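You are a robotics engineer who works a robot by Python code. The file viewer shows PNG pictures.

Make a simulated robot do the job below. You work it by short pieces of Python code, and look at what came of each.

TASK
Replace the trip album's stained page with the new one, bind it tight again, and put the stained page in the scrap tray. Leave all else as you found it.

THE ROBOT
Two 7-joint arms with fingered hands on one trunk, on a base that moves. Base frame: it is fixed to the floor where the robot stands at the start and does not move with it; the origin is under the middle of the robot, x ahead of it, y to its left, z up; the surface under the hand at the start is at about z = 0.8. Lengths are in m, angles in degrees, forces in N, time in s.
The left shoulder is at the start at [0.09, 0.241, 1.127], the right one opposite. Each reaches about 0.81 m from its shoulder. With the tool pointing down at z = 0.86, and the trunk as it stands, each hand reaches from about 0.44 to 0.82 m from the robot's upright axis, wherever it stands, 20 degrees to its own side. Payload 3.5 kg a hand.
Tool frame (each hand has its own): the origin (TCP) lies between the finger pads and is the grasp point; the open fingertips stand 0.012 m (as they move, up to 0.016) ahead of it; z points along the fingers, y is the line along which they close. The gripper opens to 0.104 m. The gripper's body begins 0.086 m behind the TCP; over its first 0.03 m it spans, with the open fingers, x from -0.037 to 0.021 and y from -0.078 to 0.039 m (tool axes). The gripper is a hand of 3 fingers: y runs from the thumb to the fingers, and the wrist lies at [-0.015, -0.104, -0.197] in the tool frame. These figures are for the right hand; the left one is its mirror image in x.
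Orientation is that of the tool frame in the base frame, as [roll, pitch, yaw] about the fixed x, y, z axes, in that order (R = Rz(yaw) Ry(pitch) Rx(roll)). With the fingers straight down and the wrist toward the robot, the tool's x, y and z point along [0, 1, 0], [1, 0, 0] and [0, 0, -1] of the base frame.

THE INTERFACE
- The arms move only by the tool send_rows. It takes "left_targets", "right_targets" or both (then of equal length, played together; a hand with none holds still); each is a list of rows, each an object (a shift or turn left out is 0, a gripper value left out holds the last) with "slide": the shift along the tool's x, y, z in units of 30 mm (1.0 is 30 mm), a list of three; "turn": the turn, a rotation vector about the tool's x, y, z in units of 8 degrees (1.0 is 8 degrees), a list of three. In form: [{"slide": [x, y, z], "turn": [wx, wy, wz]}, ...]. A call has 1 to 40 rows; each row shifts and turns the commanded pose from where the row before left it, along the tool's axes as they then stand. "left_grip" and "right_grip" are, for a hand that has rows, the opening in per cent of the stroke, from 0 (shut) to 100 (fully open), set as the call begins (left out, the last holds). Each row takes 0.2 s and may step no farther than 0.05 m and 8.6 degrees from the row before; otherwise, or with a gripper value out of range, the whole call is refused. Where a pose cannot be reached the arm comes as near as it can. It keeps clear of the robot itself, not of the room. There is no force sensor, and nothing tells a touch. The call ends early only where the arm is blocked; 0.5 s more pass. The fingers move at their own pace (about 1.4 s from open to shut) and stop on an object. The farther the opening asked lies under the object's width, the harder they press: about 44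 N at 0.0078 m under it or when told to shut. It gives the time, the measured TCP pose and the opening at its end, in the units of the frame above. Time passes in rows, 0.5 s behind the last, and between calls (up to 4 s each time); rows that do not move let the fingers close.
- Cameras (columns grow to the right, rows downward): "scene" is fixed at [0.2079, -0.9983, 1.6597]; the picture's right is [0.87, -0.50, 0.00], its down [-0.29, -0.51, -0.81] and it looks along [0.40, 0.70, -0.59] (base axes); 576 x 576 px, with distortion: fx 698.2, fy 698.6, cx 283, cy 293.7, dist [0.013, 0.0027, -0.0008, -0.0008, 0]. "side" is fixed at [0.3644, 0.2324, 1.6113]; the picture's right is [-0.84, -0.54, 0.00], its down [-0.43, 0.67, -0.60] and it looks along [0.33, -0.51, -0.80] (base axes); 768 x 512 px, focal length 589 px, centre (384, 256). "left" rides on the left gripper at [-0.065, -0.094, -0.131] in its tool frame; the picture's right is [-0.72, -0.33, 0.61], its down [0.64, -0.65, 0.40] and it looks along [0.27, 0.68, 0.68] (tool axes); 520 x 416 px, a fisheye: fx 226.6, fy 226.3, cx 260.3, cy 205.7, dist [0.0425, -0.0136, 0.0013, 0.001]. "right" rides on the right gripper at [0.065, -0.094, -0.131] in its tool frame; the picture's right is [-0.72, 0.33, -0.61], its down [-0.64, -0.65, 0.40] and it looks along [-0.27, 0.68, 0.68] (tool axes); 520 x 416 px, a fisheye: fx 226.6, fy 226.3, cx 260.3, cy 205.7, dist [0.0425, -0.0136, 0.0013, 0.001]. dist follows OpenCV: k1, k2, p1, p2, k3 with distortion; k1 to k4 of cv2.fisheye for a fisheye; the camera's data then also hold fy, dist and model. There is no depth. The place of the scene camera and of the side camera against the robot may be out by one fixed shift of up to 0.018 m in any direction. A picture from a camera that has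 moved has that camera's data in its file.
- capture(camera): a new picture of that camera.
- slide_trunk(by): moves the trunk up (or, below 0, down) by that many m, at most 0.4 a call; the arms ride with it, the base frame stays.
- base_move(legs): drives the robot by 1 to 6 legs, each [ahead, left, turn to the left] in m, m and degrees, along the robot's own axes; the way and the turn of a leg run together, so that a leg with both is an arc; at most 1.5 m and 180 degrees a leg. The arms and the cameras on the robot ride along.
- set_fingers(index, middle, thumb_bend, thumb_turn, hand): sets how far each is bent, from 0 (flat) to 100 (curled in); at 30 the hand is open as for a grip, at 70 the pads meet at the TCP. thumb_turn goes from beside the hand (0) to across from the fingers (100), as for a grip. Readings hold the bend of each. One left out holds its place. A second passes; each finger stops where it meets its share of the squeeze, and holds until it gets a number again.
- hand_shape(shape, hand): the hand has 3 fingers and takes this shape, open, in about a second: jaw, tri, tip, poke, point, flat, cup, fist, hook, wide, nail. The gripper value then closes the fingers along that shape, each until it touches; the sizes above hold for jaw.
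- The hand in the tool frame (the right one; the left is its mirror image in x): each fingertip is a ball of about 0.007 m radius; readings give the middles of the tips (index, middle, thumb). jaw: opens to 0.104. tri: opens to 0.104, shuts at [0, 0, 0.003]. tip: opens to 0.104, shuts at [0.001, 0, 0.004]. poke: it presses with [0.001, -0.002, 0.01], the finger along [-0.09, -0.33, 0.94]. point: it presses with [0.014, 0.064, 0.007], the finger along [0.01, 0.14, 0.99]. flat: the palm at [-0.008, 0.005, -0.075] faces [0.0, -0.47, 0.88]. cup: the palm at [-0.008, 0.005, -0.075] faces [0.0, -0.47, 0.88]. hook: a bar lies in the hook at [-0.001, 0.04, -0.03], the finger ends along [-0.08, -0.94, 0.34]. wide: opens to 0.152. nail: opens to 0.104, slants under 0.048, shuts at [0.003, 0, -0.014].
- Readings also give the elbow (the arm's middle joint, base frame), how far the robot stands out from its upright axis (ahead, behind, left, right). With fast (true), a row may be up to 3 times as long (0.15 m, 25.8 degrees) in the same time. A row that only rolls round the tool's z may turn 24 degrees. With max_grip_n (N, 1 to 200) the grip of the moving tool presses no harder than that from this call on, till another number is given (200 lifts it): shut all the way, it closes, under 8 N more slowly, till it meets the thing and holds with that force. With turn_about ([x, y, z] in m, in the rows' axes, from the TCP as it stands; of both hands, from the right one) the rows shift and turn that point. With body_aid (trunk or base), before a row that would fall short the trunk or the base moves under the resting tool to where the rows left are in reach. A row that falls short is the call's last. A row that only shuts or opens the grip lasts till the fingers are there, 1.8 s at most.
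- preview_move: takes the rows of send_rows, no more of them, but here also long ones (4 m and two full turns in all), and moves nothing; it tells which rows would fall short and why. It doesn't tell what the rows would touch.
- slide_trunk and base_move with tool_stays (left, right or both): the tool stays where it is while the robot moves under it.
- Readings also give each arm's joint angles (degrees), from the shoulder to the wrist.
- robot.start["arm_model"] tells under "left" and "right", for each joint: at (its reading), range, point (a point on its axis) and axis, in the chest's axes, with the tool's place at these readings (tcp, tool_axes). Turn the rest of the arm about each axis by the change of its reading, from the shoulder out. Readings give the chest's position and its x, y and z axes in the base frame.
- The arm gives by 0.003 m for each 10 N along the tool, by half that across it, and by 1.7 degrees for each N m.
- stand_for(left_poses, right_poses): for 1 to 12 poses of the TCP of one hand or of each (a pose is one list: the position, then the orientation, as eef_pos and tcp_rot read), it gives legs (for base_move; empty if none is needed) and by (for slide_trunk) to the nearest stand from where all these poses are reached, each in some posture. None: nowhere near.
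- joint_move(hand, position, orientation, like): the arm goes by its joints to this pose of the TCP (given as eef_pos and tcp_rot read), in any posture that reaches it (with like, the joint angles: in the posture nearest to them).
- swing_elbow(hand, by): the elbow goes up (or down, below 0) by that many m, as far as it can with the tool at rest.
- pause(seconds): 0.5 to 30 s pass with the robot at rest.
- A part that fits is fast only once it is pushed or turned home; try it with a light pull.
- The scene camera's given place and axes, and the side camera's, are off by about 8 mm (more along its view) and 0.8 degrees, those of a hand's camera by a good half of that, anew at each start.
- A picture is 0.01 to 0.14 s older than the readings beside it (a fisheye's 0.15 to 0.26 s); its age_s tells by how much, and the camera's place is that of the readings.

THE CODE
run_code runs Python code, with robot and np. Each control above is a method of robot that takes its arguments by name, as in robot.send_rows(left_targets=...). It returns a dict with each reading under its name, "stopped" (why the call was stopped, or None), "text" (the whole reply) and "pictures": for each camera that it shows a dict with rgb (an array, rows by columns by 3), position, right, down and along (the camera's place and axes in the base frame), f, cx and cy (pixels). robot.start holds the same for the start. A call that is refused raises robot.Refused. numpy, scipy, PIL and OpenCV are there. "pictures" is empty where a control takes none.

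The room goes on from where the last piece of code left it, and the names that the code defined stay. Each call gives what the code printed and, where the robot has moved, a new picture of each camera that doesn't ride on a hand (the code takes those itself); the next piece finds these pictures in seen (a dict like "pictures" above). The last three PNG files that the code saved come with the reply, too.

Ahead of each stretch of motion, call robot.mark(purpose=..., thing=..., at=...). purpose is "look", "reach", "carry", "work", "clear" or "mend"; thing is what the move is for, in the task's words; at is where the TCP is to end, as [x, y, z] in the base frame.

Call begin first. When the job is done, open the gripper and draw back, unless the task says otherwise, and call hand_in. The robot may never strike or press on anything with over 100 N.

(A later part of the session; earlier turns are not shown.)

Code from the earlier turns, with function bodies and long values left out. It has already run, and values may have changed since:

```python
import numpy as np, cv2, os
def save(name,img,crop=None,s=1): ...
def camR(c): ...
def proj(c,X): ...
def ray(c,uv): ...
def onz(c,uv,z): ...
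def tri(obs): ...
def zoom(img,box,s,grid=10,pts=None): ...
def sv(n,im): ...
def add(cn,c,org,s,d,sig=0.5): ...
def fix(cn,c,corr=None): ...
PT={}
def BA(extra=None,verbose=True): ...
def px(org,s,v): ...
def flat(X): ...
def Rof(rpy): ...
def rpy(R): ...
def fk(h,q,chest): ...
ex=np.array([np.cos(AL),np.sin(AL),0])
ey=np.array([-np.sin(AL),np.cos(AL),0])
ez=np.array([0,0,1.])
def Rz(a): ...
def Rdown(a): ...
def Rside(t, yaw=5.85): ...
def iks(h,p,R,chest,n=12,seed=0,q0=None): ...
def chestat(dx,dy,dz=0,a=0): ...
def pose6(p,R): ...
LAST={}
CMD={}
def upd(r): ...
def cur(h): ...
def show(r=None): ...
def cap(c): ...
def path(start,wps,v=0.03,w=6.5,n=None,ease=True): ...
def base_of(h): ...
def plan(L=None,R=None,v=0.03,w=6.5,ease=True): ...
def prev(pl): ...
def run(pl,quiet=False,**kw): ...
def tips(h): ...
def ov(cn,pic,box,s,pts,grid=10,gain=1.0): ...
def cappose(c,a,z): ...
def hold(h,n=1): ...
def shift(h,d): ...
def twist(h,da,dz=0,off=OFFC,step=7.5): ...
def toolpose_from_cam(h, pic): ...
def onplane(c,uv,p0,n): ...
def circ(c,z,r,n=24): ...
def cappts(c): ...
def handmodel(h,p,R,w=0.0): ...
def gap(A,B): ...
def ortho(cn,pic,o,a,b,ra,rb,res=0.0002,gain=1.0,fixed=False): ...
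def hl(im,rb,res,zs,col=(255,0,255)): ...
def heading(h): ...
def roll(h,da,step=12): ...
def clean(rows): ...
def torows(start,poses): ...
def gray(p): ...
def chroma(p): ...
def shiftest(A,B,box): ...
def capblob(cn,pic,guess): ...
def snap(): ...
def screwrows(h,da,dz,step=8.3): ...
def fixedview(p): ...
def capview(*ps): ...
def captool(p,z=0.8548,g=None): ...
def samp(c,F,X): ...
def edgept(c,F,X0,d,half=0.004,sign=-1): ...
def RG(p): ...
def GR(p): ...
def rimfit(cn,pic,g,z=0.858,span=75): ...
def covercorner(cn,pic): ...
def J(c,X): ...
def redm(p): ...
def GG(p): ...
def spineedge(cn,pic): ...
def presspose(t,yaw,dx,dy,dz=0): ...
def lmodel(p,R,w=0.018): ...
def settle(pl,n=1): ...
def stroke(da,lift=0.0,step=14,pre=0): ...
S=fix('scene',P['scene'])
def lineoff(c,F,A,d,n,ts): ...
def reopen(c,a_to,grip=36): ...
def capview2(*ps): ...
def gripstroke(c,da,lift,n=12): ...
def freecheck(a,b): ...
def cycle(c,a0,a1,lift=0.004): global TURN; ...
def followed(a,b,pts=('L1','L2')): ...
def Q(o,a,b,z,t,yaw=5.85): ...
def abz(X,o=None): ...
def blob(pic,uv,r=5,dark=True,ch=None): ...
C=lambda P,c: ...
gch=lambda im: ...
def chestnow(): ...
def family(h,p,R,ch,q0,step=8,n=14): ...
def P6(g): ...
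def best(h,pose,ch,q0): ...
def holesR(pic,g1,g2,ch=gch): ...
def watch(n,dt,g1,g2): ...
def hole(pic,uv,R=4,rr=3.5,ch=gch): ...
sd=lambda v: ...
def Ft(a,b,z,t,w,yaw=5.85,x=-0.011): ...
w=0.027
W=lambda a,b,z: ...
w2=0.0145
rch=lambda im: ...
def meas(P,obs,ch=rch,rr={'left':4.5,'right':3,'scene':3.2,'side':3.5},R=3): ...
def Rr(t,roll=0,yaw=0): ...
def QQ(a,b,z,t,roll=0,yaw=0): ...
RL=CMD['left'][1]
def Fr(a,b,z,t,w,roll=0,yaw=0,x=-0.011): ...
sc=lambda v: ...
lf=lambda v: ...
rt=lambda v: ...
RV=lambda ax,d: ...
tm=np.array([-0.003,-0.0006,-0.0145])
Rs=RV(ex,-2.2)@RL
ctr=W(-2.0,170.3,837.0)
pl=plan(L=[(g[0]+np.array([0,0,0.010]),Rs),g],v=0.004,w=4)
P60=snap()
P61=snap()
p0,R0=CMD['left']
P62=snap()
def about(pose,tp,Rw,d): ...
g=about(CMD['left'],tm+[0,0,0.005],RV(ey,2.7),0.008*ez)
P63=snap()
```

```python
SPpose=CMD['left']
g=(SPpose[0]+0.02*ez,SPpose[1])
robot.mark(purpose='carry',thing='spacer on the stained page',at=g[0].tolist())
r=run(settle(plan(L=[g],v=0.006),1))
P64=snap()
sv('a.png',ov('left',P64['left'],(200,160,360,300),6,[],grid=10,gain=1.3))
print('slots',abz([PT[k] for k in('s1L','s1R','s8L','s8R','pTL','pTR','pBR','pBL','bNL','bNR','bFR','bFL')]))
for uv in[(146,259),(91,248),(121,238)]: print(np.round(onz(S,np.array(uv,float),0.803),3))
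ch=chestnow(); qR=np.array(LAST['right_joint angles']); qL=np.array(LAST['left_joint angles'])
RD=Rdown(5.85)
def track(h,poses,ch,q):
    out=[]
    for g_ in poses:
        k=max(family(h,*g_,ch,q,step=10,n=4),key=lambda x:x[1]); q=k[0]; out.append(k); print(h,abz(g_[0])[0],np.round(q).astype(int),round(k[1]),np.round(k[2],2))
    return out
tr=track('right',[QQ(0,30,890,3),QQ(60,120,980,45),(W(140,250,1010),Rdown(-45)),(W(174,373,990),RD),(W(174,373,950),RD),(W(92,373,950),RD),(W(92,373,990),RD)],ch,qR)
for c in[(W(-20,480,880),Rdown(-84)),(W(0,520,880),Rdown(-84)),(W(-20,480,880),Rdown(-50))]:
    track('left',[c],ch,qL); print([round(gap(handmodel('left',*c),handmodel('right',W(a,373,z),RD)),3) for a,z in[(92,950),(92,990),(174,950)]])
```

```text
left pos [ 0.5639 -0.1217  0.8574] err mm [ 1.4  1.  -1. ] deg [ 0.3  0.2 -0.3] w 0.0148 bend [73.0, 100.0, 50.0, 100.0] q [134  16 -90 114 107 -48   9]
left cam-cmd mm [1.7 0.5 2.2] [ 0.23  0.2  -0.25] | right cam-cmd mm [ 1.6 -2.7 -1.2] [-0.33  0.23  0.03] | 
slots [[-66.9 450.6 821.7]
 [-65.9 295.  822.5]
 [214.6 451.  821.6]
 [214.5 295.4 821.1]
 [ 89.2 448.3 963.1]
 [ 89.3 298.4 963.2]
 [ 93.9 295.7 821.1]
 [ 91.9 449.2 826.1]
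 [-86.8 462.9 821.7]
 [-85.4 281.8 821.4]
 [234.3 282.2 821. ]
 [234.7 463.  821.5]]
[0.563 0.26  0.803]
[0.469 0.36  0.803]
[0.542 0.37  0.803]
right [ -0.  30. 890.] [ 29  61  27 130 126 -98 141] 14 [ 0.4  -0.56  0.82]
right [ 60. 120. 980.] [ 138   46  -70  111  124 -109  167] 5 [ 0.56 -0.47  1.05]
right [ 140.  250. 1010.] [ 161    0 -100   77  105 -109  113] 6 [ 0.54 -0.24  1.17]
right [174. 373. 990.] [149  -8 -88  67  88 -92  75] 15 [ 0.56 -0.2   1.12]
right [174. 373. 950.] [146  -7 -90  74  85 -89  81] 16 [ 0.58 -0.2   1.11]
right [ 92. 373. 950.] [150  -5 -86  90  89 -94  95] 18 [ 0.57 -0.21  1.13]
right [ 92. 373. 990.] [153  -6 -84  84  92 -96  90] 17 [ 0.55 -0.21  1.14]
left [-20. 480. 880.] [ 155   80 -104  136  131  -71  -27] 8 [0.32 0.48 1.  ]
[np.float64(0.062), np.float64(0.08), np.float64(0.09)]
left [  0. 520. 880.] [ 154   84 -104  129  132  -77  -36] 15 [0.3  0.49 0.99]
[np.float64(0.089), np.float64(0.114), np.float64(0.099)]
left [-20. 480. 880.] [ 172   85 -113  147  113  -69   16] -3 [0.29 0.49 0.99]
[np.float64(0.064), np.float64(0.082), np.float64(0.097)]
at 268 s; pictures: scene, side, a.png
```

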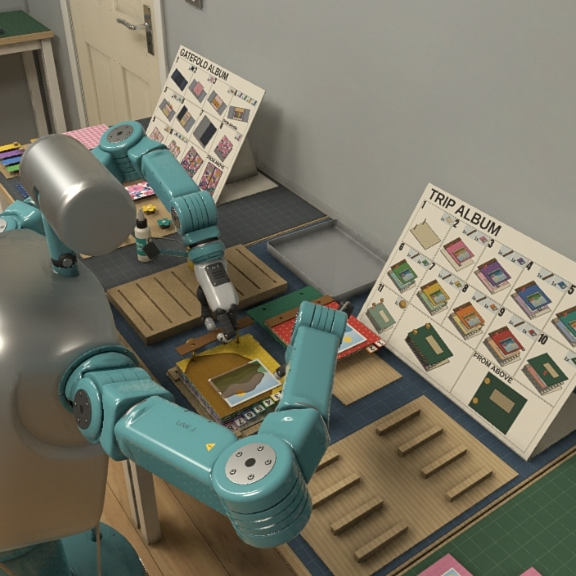

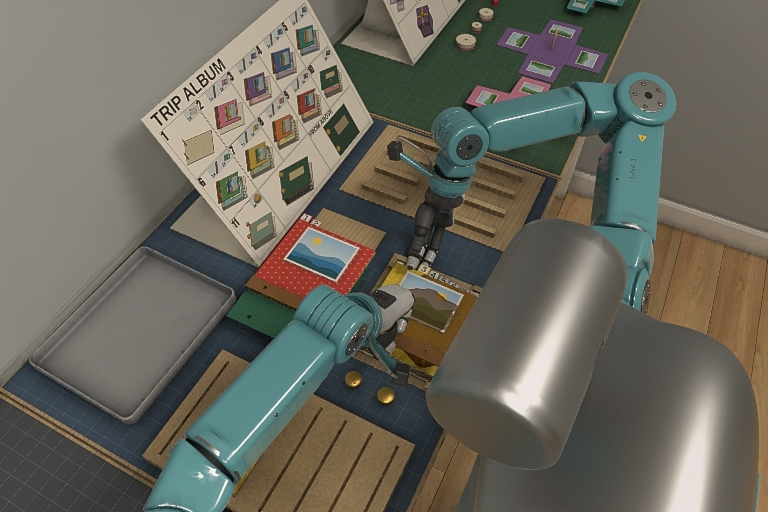

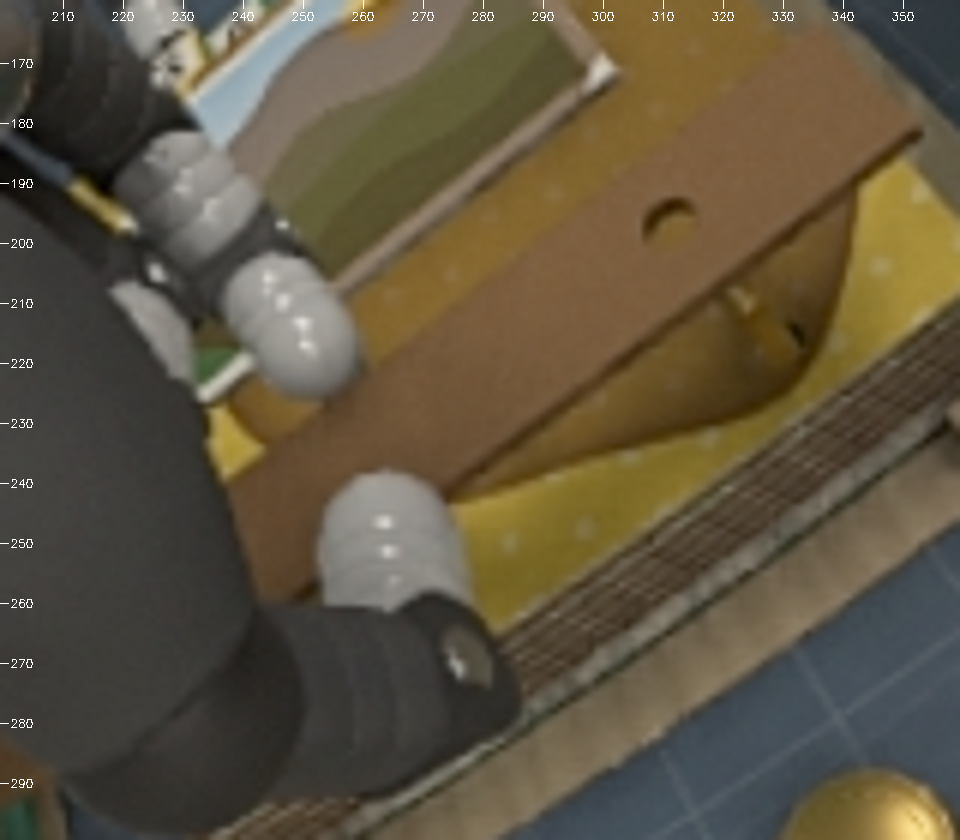

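```python
waitS=(W(-20,465,868),SPpose[1])
robot.mark(purpose='reach',thing='stained page',at=Ft(-0.011,0.0425,0.8505,11,w2)[0].tolist())
pl=plan(L=[(W(-4,210,868),SPpose[1]),(W(-16,400,872),SPpose[1]),waitS],R=[Fr(28,11.5,830,31,w),Fr(28,13,842,23,w)],v=0.03,w=5)
rr_=robot.preview_move(**{h+'_targets':torows(base_of(h),p) for h,p in pl.items()}); print(rr_['text'])
assert 'every row' in rr_['text']
r=run(pl)
g=Fr(-11,42.5,850.5,11,w2)
r=run(plan(R=[Fr(22,28,849.5,17,w2),Fr(3,38,850.3,13,w2),g],v=0.011,w=3.5),right_grip=14)
print(abz(tips('right')))
r=run({'right':[g]*2},right_grip=0,max_grip_n=14)
P65=snap()
print(abz(tips('right')))
sv('a.png',ov('right',P65['right'],(110,140,360,370),4,[],grid=10,gain=1.4))
sv('b.png',zoom(P65['scene']['rgb'],(160,300,340,450),6))
sv('c.png',ov('left',P65['left'],(0,0,520,416),2,[],grid=50,gain=1.3))
```

```text
every row is in reach
left fingertips at the last pose, as now bent (base frame): [[0.512, 0.155, 0.882], [0.523, 0.175, 0.926], [0.509, 0.188, 0.882]]
right fingertips at the last pose, as now bent (base frame): [[0.622, -0.276, 0.841], [0.605, -0.277, 0.842], [0.614, -0.26, 0.88]]
left pos [0.5123 0.1692 0.8685] err mm [ 1.1 -0.2  0.5] deg [ 0.1  0.1 -0.4] w 0.0148 bend [73.0, 100.0, 50.0, 100.0] q [125  77 -79 134 130 -72 -31]
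right pos [ 0.6155 -0.2711  0.8626] err mm [-0.  -0.7 -0. ] deg [-0.   0.1 -0.1] w 0.0286 bend [60.0, 60.0, 60.0, 100.0] q [  1  95  36 126 125 -79 129]
right pos [ 0.5748 -0.2529  0.8642] err mm [ 0.5 -2.4 -1.1] deg [-0.2  0.1 -0.2] w 0.0143 bend [64.0, 64.0, 64.0, 100.0] q [  2  79  38 134 126 -81 132]
[[  6.6  39.2 850.3]
 [-11.1  39.1 849. ]
 [ -0.3  43.7 878.6]]
right pos [ 0.5737 -0.2512  0.8637] err mm [-0.6 -0.7 -1.6] deg [-0.2  0.1 -0.2] w 0.0011 bend [70.0, 70.0, 69.0, 100.0] q [  2  79  38 134 126 -81 132]
left cam-cmd mm [ 1.5 -0.8  1.3] [ 0.21  0.2  -0.3 ] | right cam-cmd mm [-1.1 -2.7 -2.1] [-0.29  0.02 -0.2 ] | 
[[  4.5  43.1 857.8]
 [-12.9  41.9 855.8]
 [  0.2  44.9 872.2]]
at 274 s; pictures: scene, side, a.png, b.png, c.png
```

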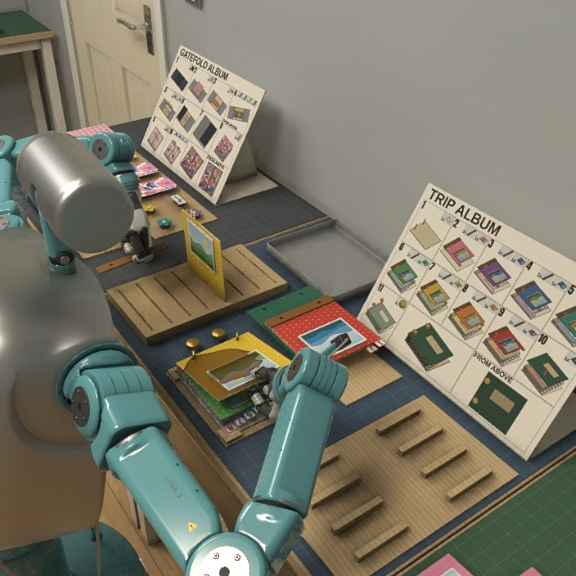

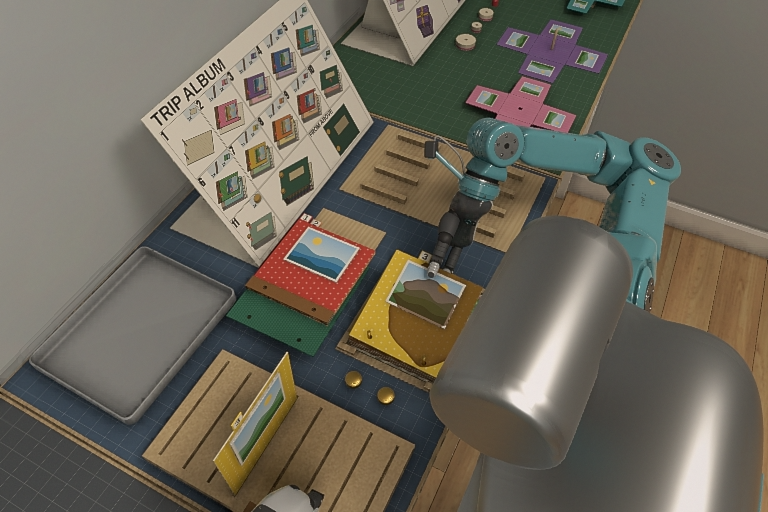

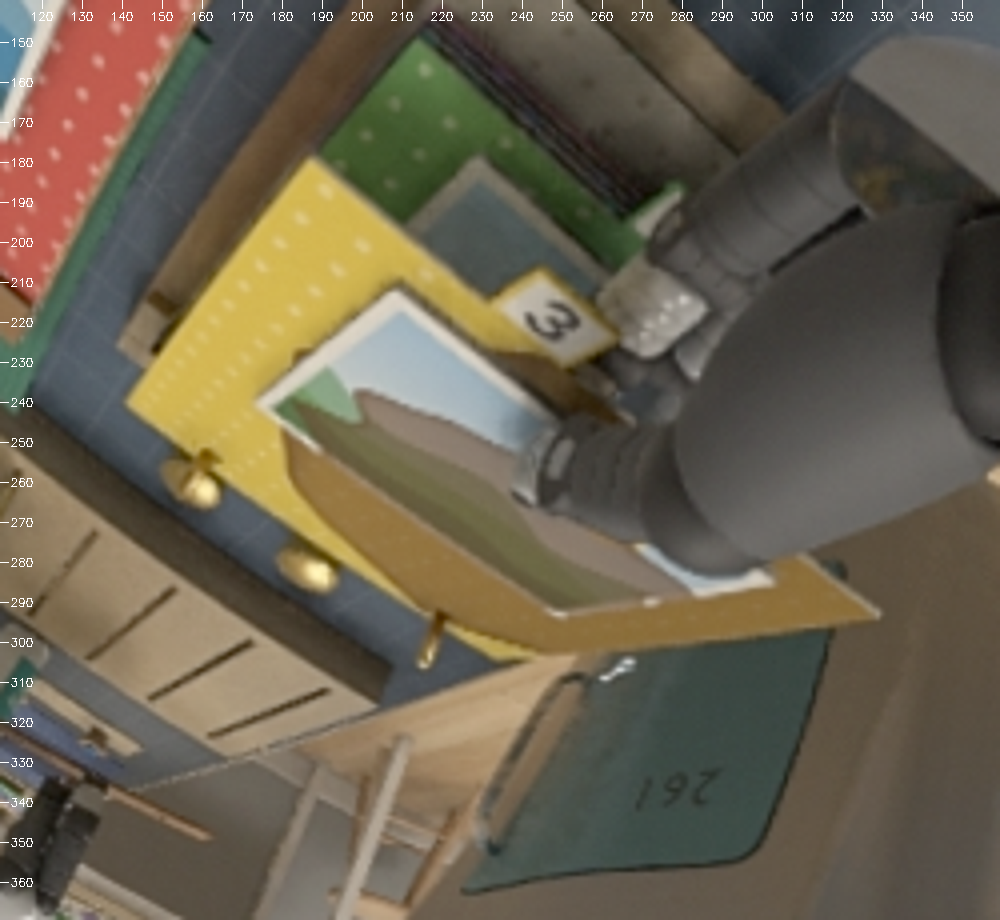

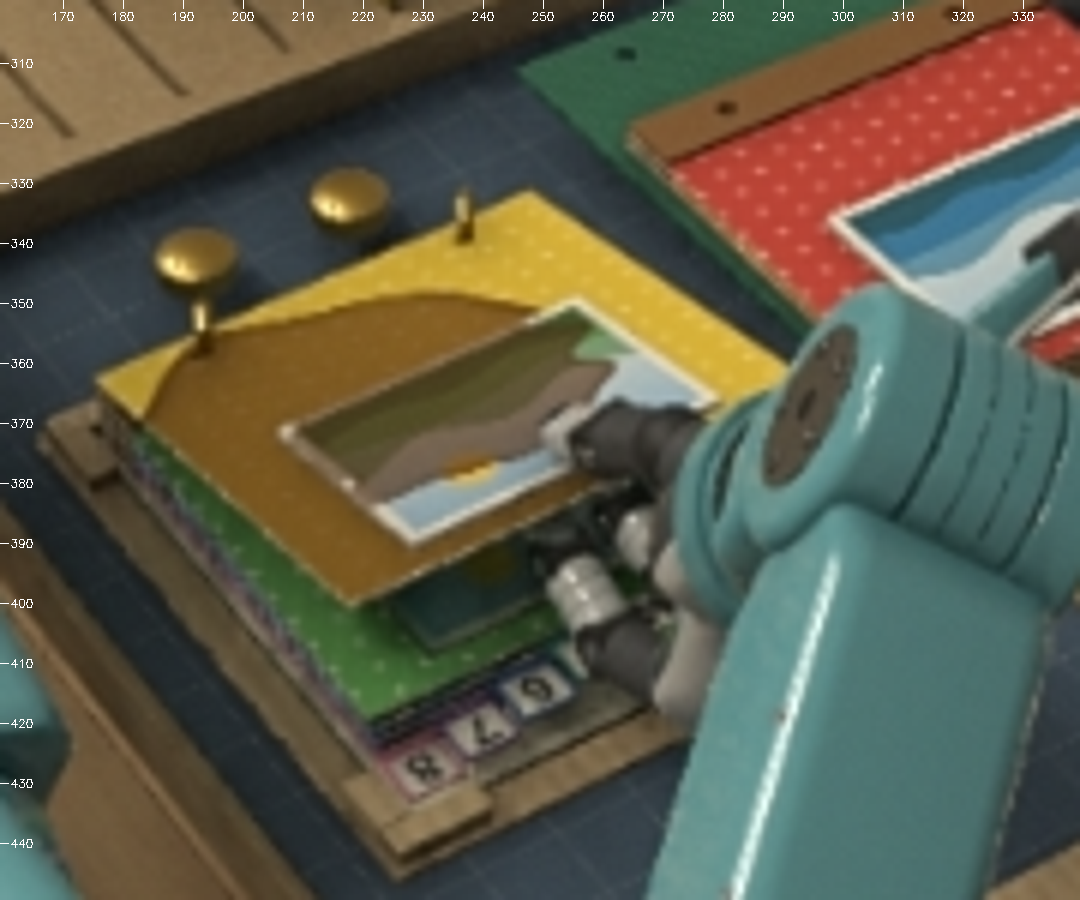

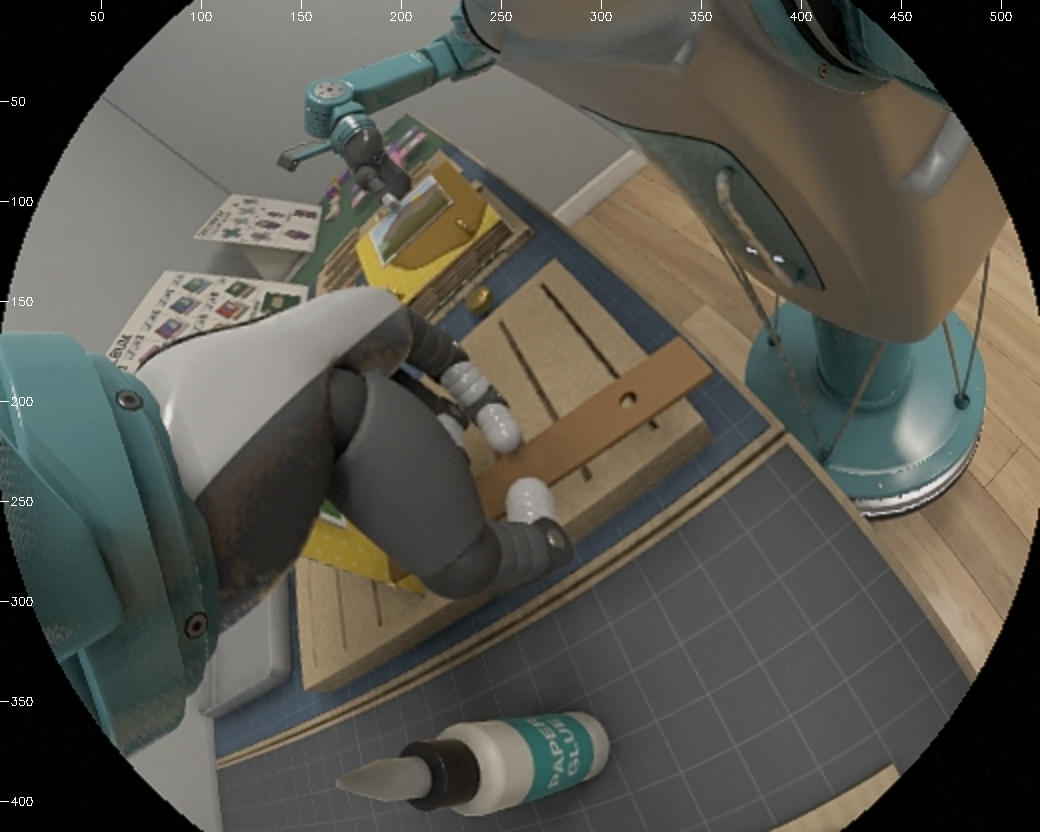

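```python
p0,R0=CMD['right']; print(abz(p0))
g=(p0+0.027*ez-0.0015*ey+0.0003*ex,Rr(5.5,2))
restS=(W(-14,440,815.6),SPpose[1])
robot.mark(purpose='carry',thing='stained page',at=g[0].tolist())
pl=plan(R=[(p0+0.006*ez-0.0007*ey,Rr(10,1)),g],L=[(W(-15,443,835),SPpose[1]),restS],v=0.006,w=2)
rr_=robot.preview_move(**{h+'_targets':torows(base_of(h),p) for h,p in pl.items()}); print(len(pl['left']),rr_['text'])
assert 'every row' in rr_['text']
r=run(settle(pl,1))
P66=snap()
sv('a.png',ov('right',P66['right'],(110,140,360,370),4,[],grid=10,gain=1.4))
sv('b.png',zoom(P66['scene']['rgb'],(160,300,340,450),6))
sv('c.png',ov('left',P66['left'],(130,100,390,380),4,[],grid=20,gain=1.3))
```

```text
[[ -0.   40.8 865.3]]
12 every row is in reach
left fingertips at the last pose, as now bent (base frame): [[0.519, 0.131, 0.83], [0.531, 0.151, 0.874], [0.517, 0.164, 0.83]]
right fingertips at the last pose, as now bent (base frame): [[0.579, -0.249, 0.886], [0.562, -0.252, 0.885], [0.575, -0.249, 0.9]]
left pos [0.5221 0.1466 0.8168] err mm [2.4 1.4 1.2] deg [ 0.3  0.3 -0.3] w 0.015 bend [73.0, 100.0, 50.0, 100.0] q [118  74 -83 137 120 -64 -29]
right pos [ 0.575  -0.2537  0.8911] err mm [ 0.2 -1.7 -1.2] deg [-0.3 -0.  -0. ] w 0.0017 bend [71.0, 71.0, 69.0, 100.0] q [  4  79  38 131 132 -82 131]
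left cam-cmd mm [3.5 0.9 0.9] [ 0.23  0.22 -0.18] | right cam-cmd mm [-0.  -1.9 -1.1] [-0.24 -0.01  0.11] |
at 277 s; pictures: scene, side, a.png, b.png, c.png
```

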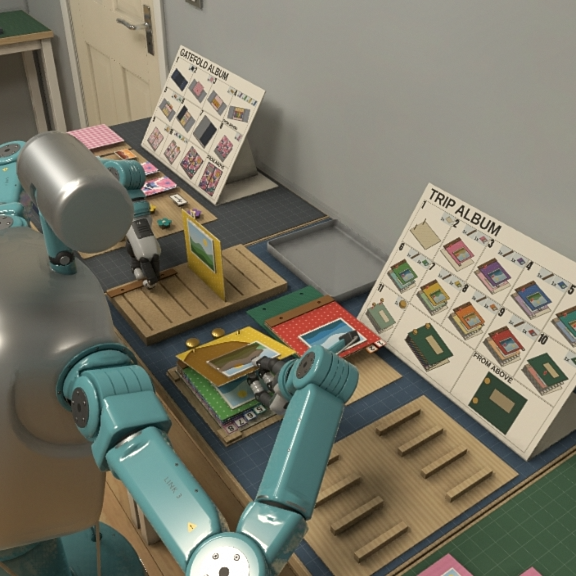

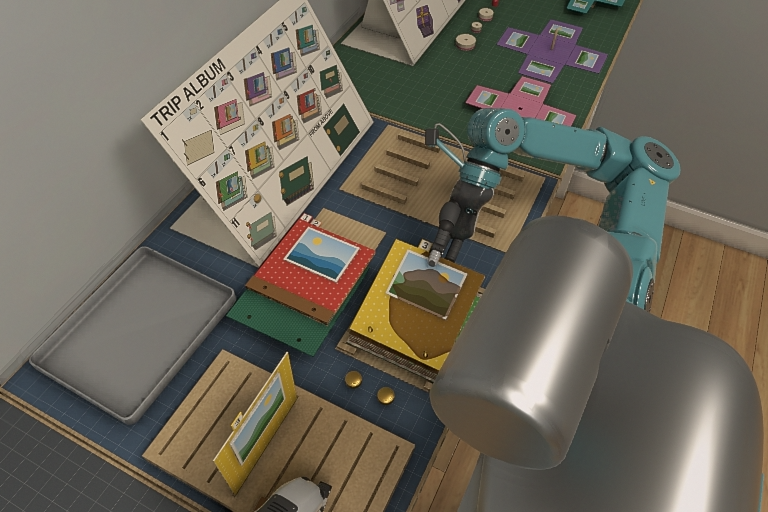

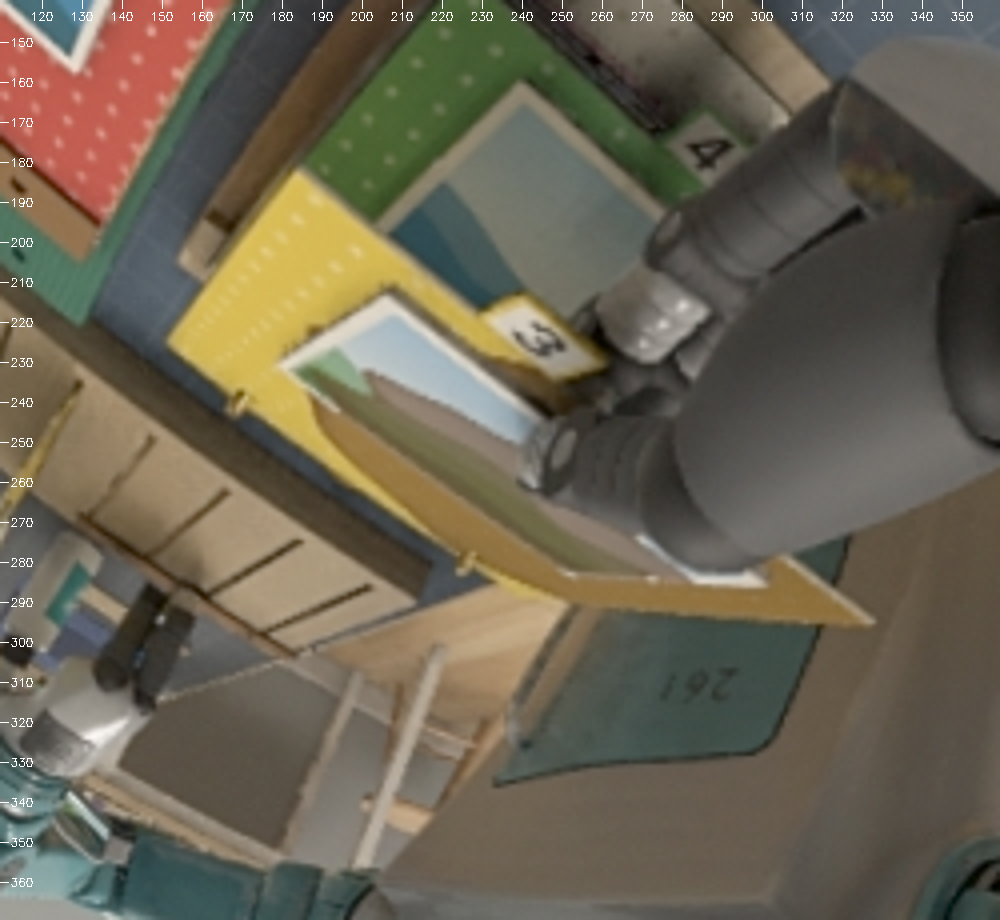

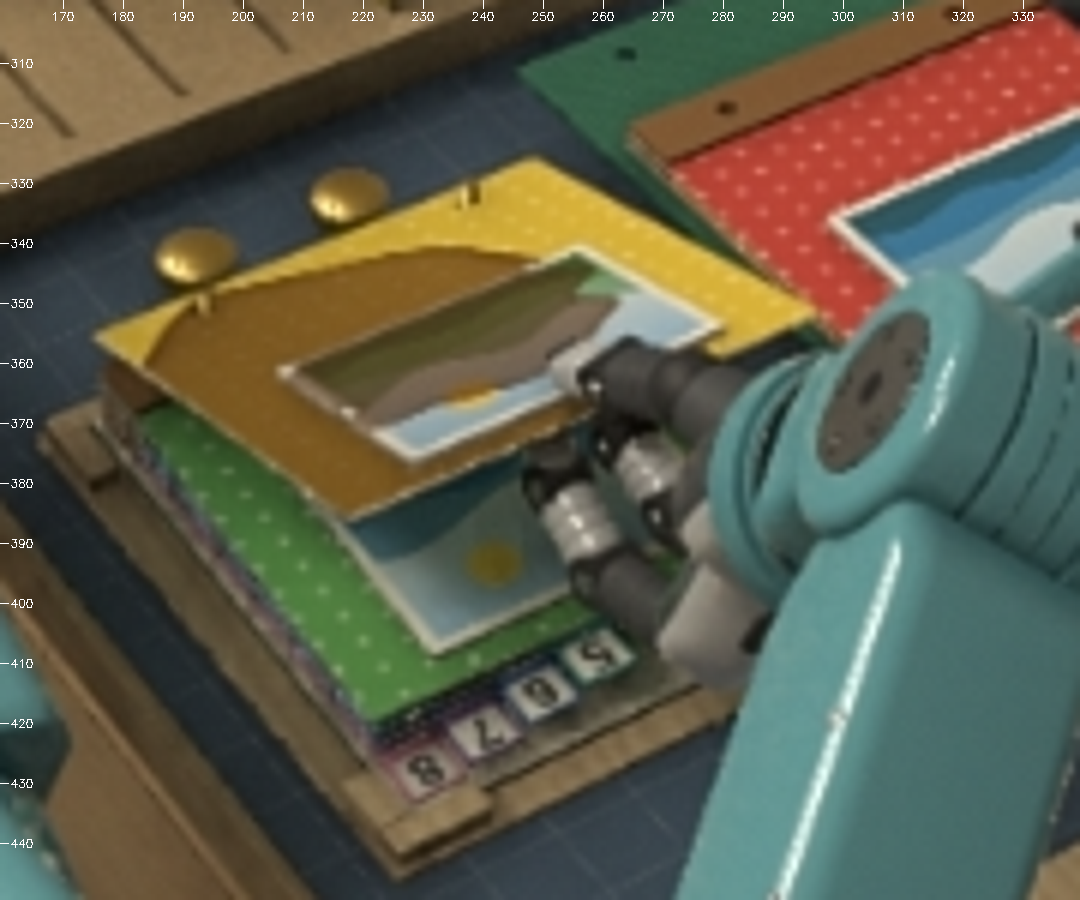

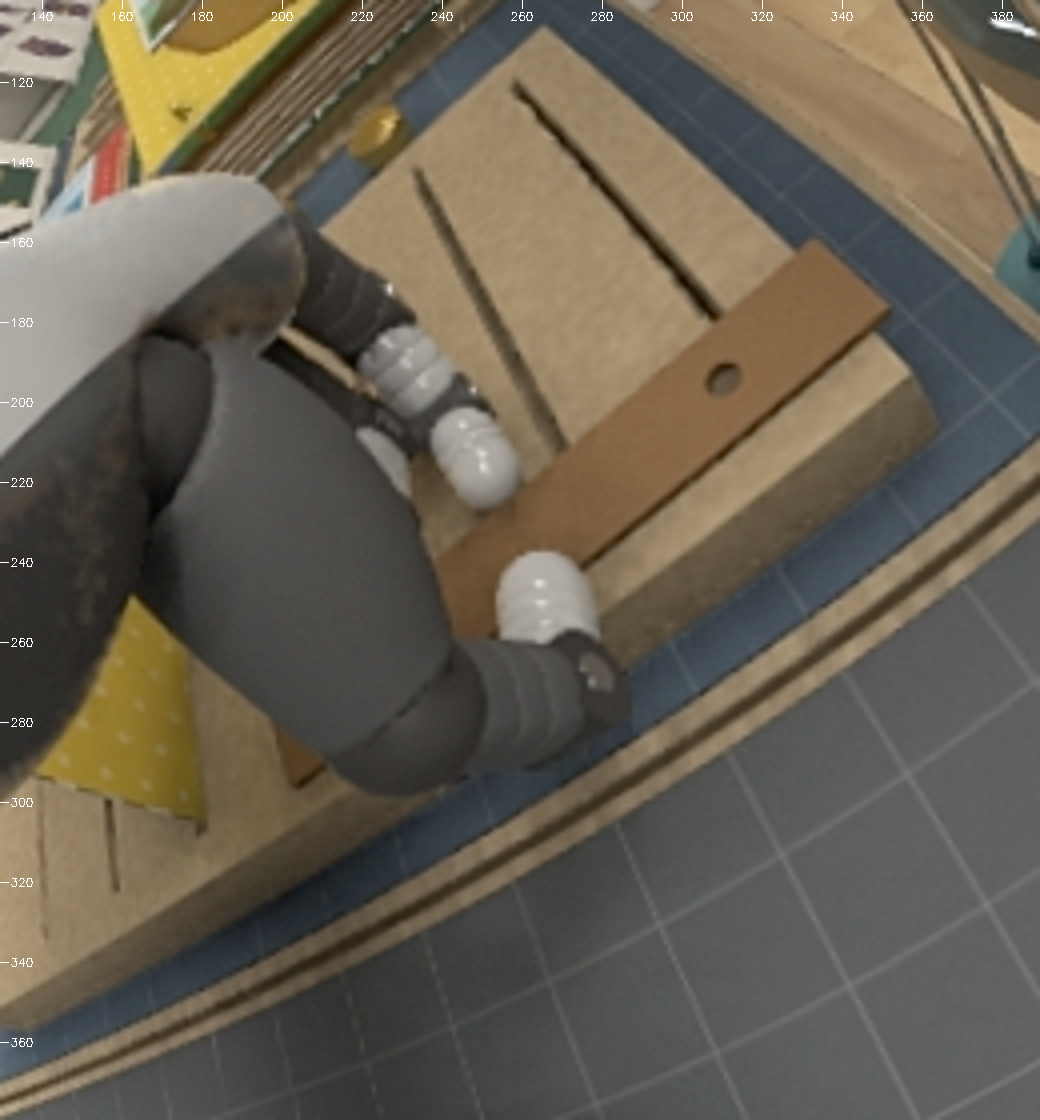

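```python
g=QQ(0.3,42,884,-3,2)
robot.mark(purpose='carry',thing='stained page',at=g[0].tolist())
r=run(settle(plan(R=[QQ(0.3,42.3,887,2,2),g],v=0.004,w=2.5),1))
P67=snap(); print(P67['tips']['right'])
sv('a.png',ov('right',P67['right'],(110,140,360,370),4,[],grid=10,gain=1.4))
sv('b.png',zoom(P67['scene']['rgb'],(160,300,340,450),6))
sv('c.png',zoom(P67['side']['rgb'],(330,230,490,400),6))
```

```text
right pos [ 0.575  -0.2524  0.8823] err mm [ 0.5 -3.1 -1.7] deg [-0.1 -0.   0.1] w 0.0017 bend [71.0, 71.0, 69.0, 100.0] q [  2  73  36 130 133 -80 126]
left cam-cmd mm [3.6 0.5 0.8] [ 0.25  0.21 -0.18] | right cam-cmd mm [ 0.6 -4.  -1.3] [-0.06  0.12  0.34] | 
[[ 0.0049  0.0022  0.003 ]
 [-0.0114  0.0066  0.0032]
 [ 0.0007 -0.0067  0.002 ]]
at 278 s; pictures: scene, side, a.png, b.png, c.png
```

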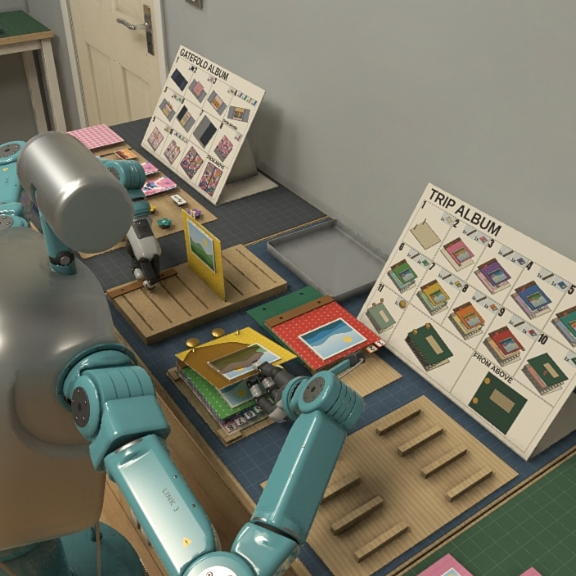

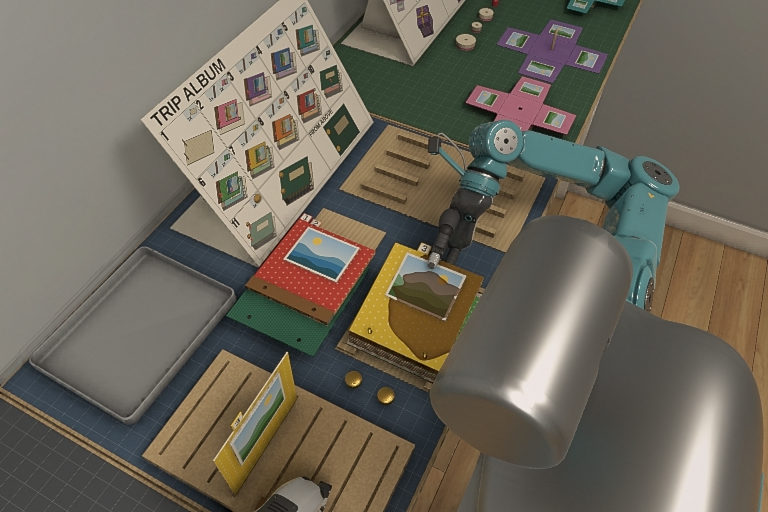

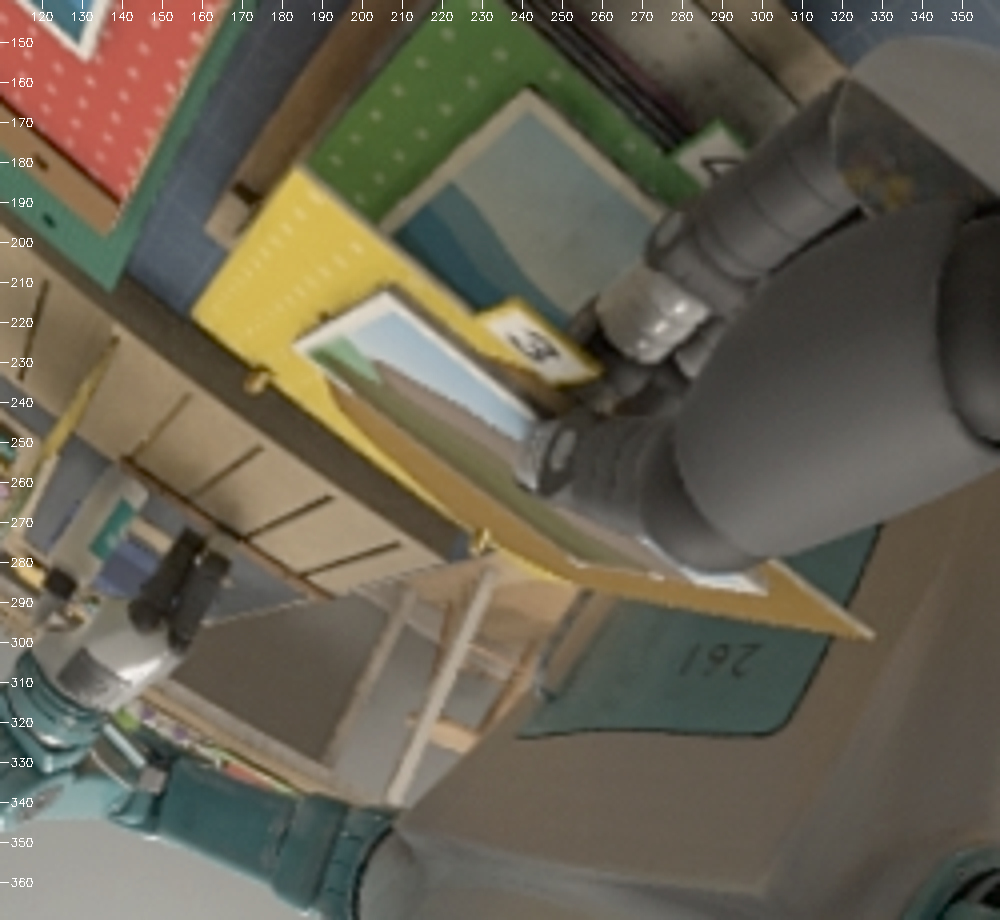

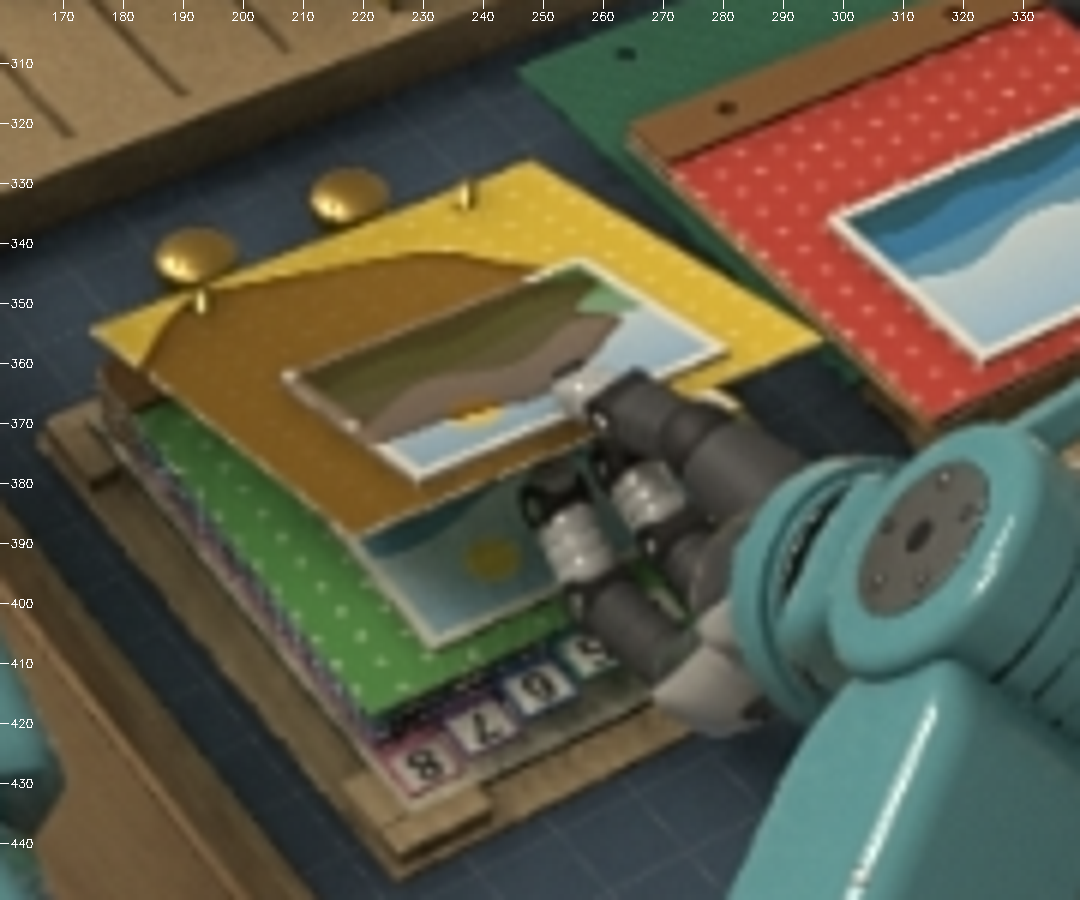

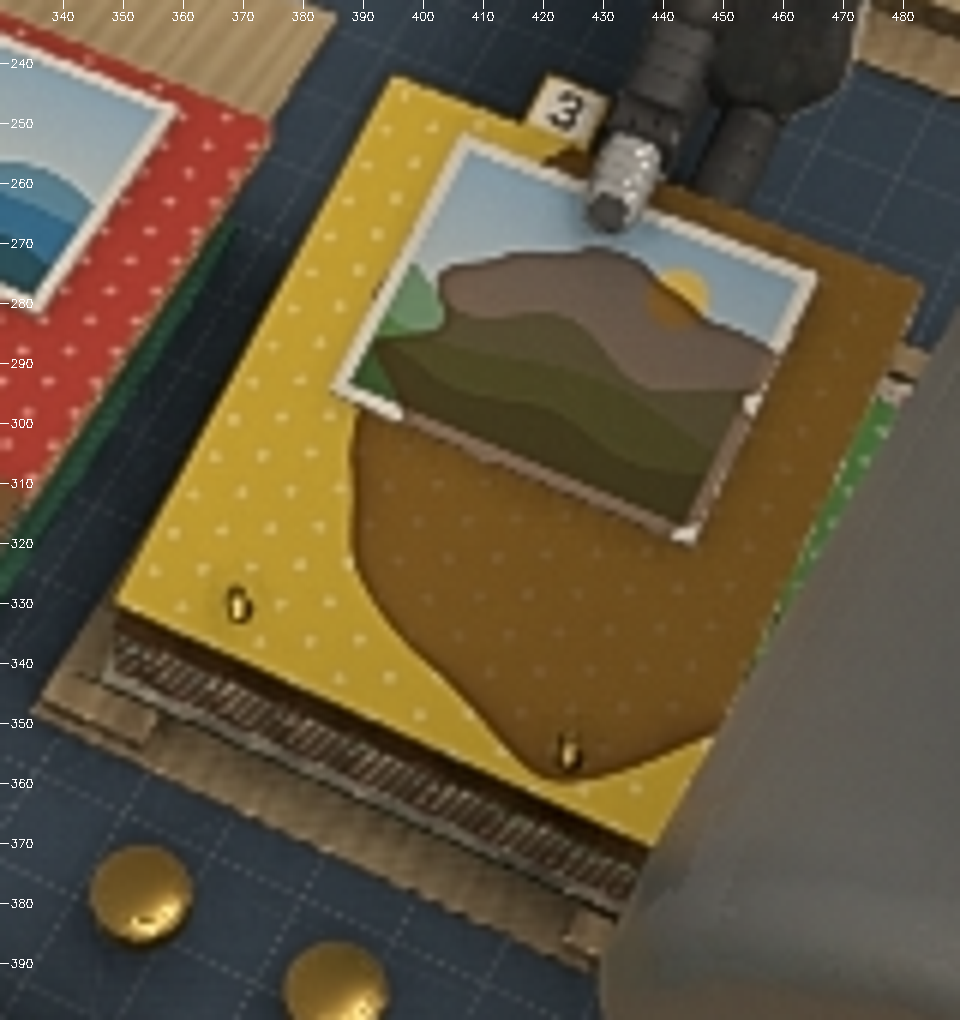

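```python
sv('a.png',np.hstack([zoom(P['side']['rgb'],(335,315,440,395),5) for P in(P65,P67)]))
sv('b.png',np.vstack([zoom(P['scene']['rgb'],(162,320,262,385),8) for P in(P65,P67)]))
sv('c.png',np.hstack([ov('left',P['left'],(150,40,270,170),5,[],grid=10,gain=1.3) for P in(P66,P67)]))
```

```text
at 278 s; pictures: a.png, b.png, c.png
```

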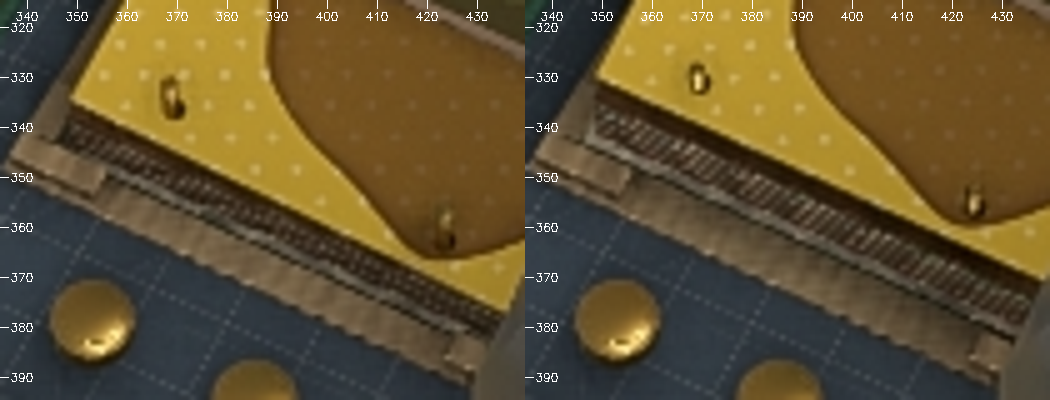

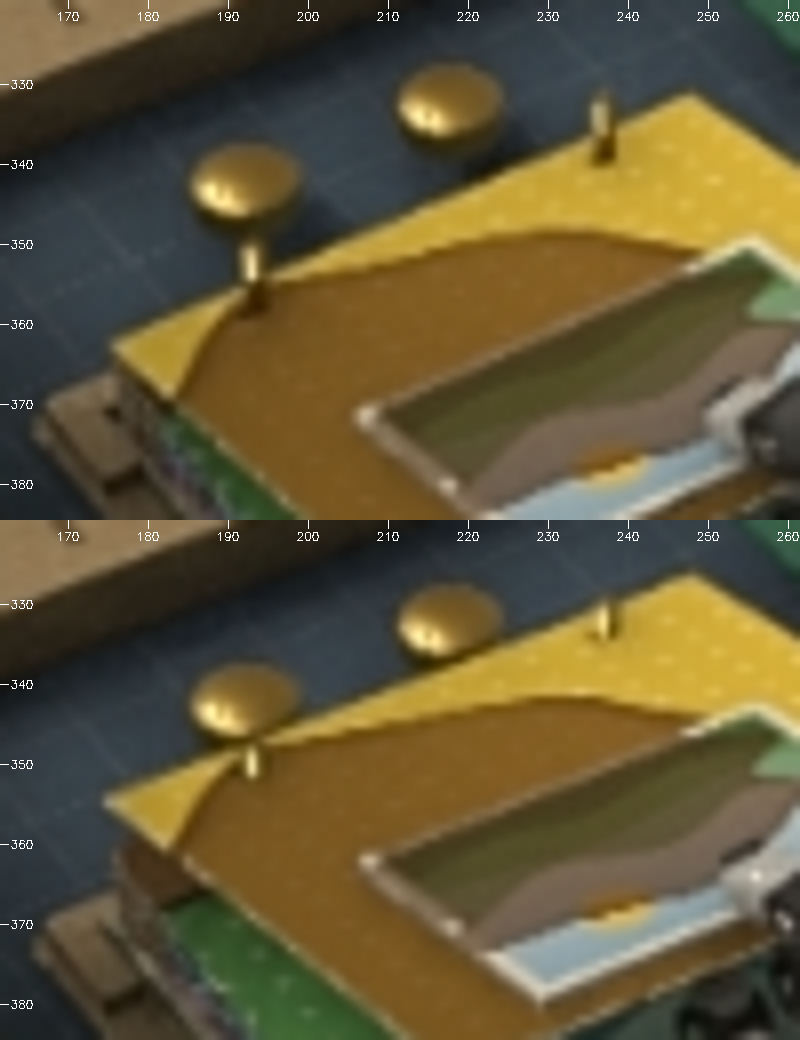

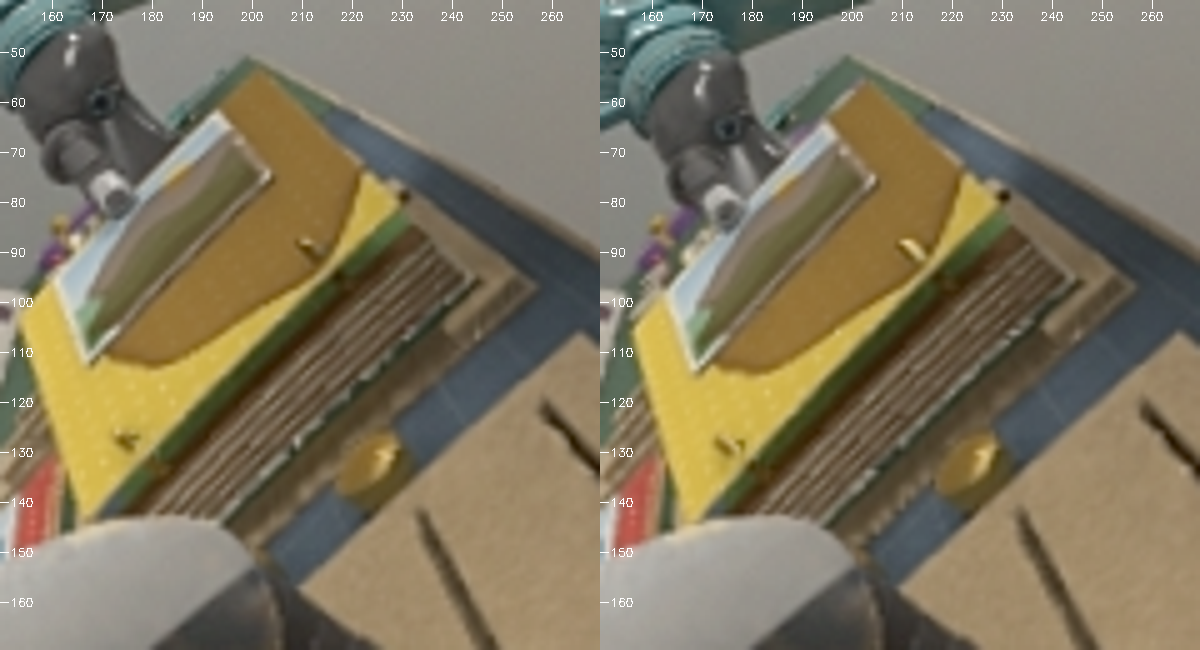

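```python
g=QQ(0.3,42,872.5,-2,2)
robot.mark(purpose='mend',thing='stained page',at=g[0].tolist())
r=run(settle(plan(R=[QQ(0.3,43,879,-2,2),g],v=0.003,w=2.5),1),max_grip_n=22)
P68=snap(); print(P68['tips']['right'])
sv('a.png',ov('right',P68['right'],(110,140,360,370),4,[],grid=10,gain=1.4))
sv('b.png',zoom(P68['scene']['rgb'],(160,300,340,450),6))
sv('c.png',zoom(P68['side']['rgb'],(330,230,490,400),6))
```

```text
right pos [ 0.5754 -0.2521  0.8713] err mm [ 0.9 -2.8 -1.2] deg [-0.2 -0.  -0. ] w 0.0007 bend [71.0, 71.0, 69.0, 100.0] q [  1  72  35 130 131 -80 126]
left cam-cmd mm [3.5 0.5 1. ] [ 0.27  0.21 -0.18] | right cam-cmd mm [ 1.5 -5.6 -1.3] [-0.14 -0.02  0.15] | 
[[ 0.0068  0.0022  0.0029]
 [-0.0114  0.0066  0.0032]
 [ 0.0003 -0.0066  0.0012]]
at 280 s; pictures: scene, side, a.png, b.png, c.png
```

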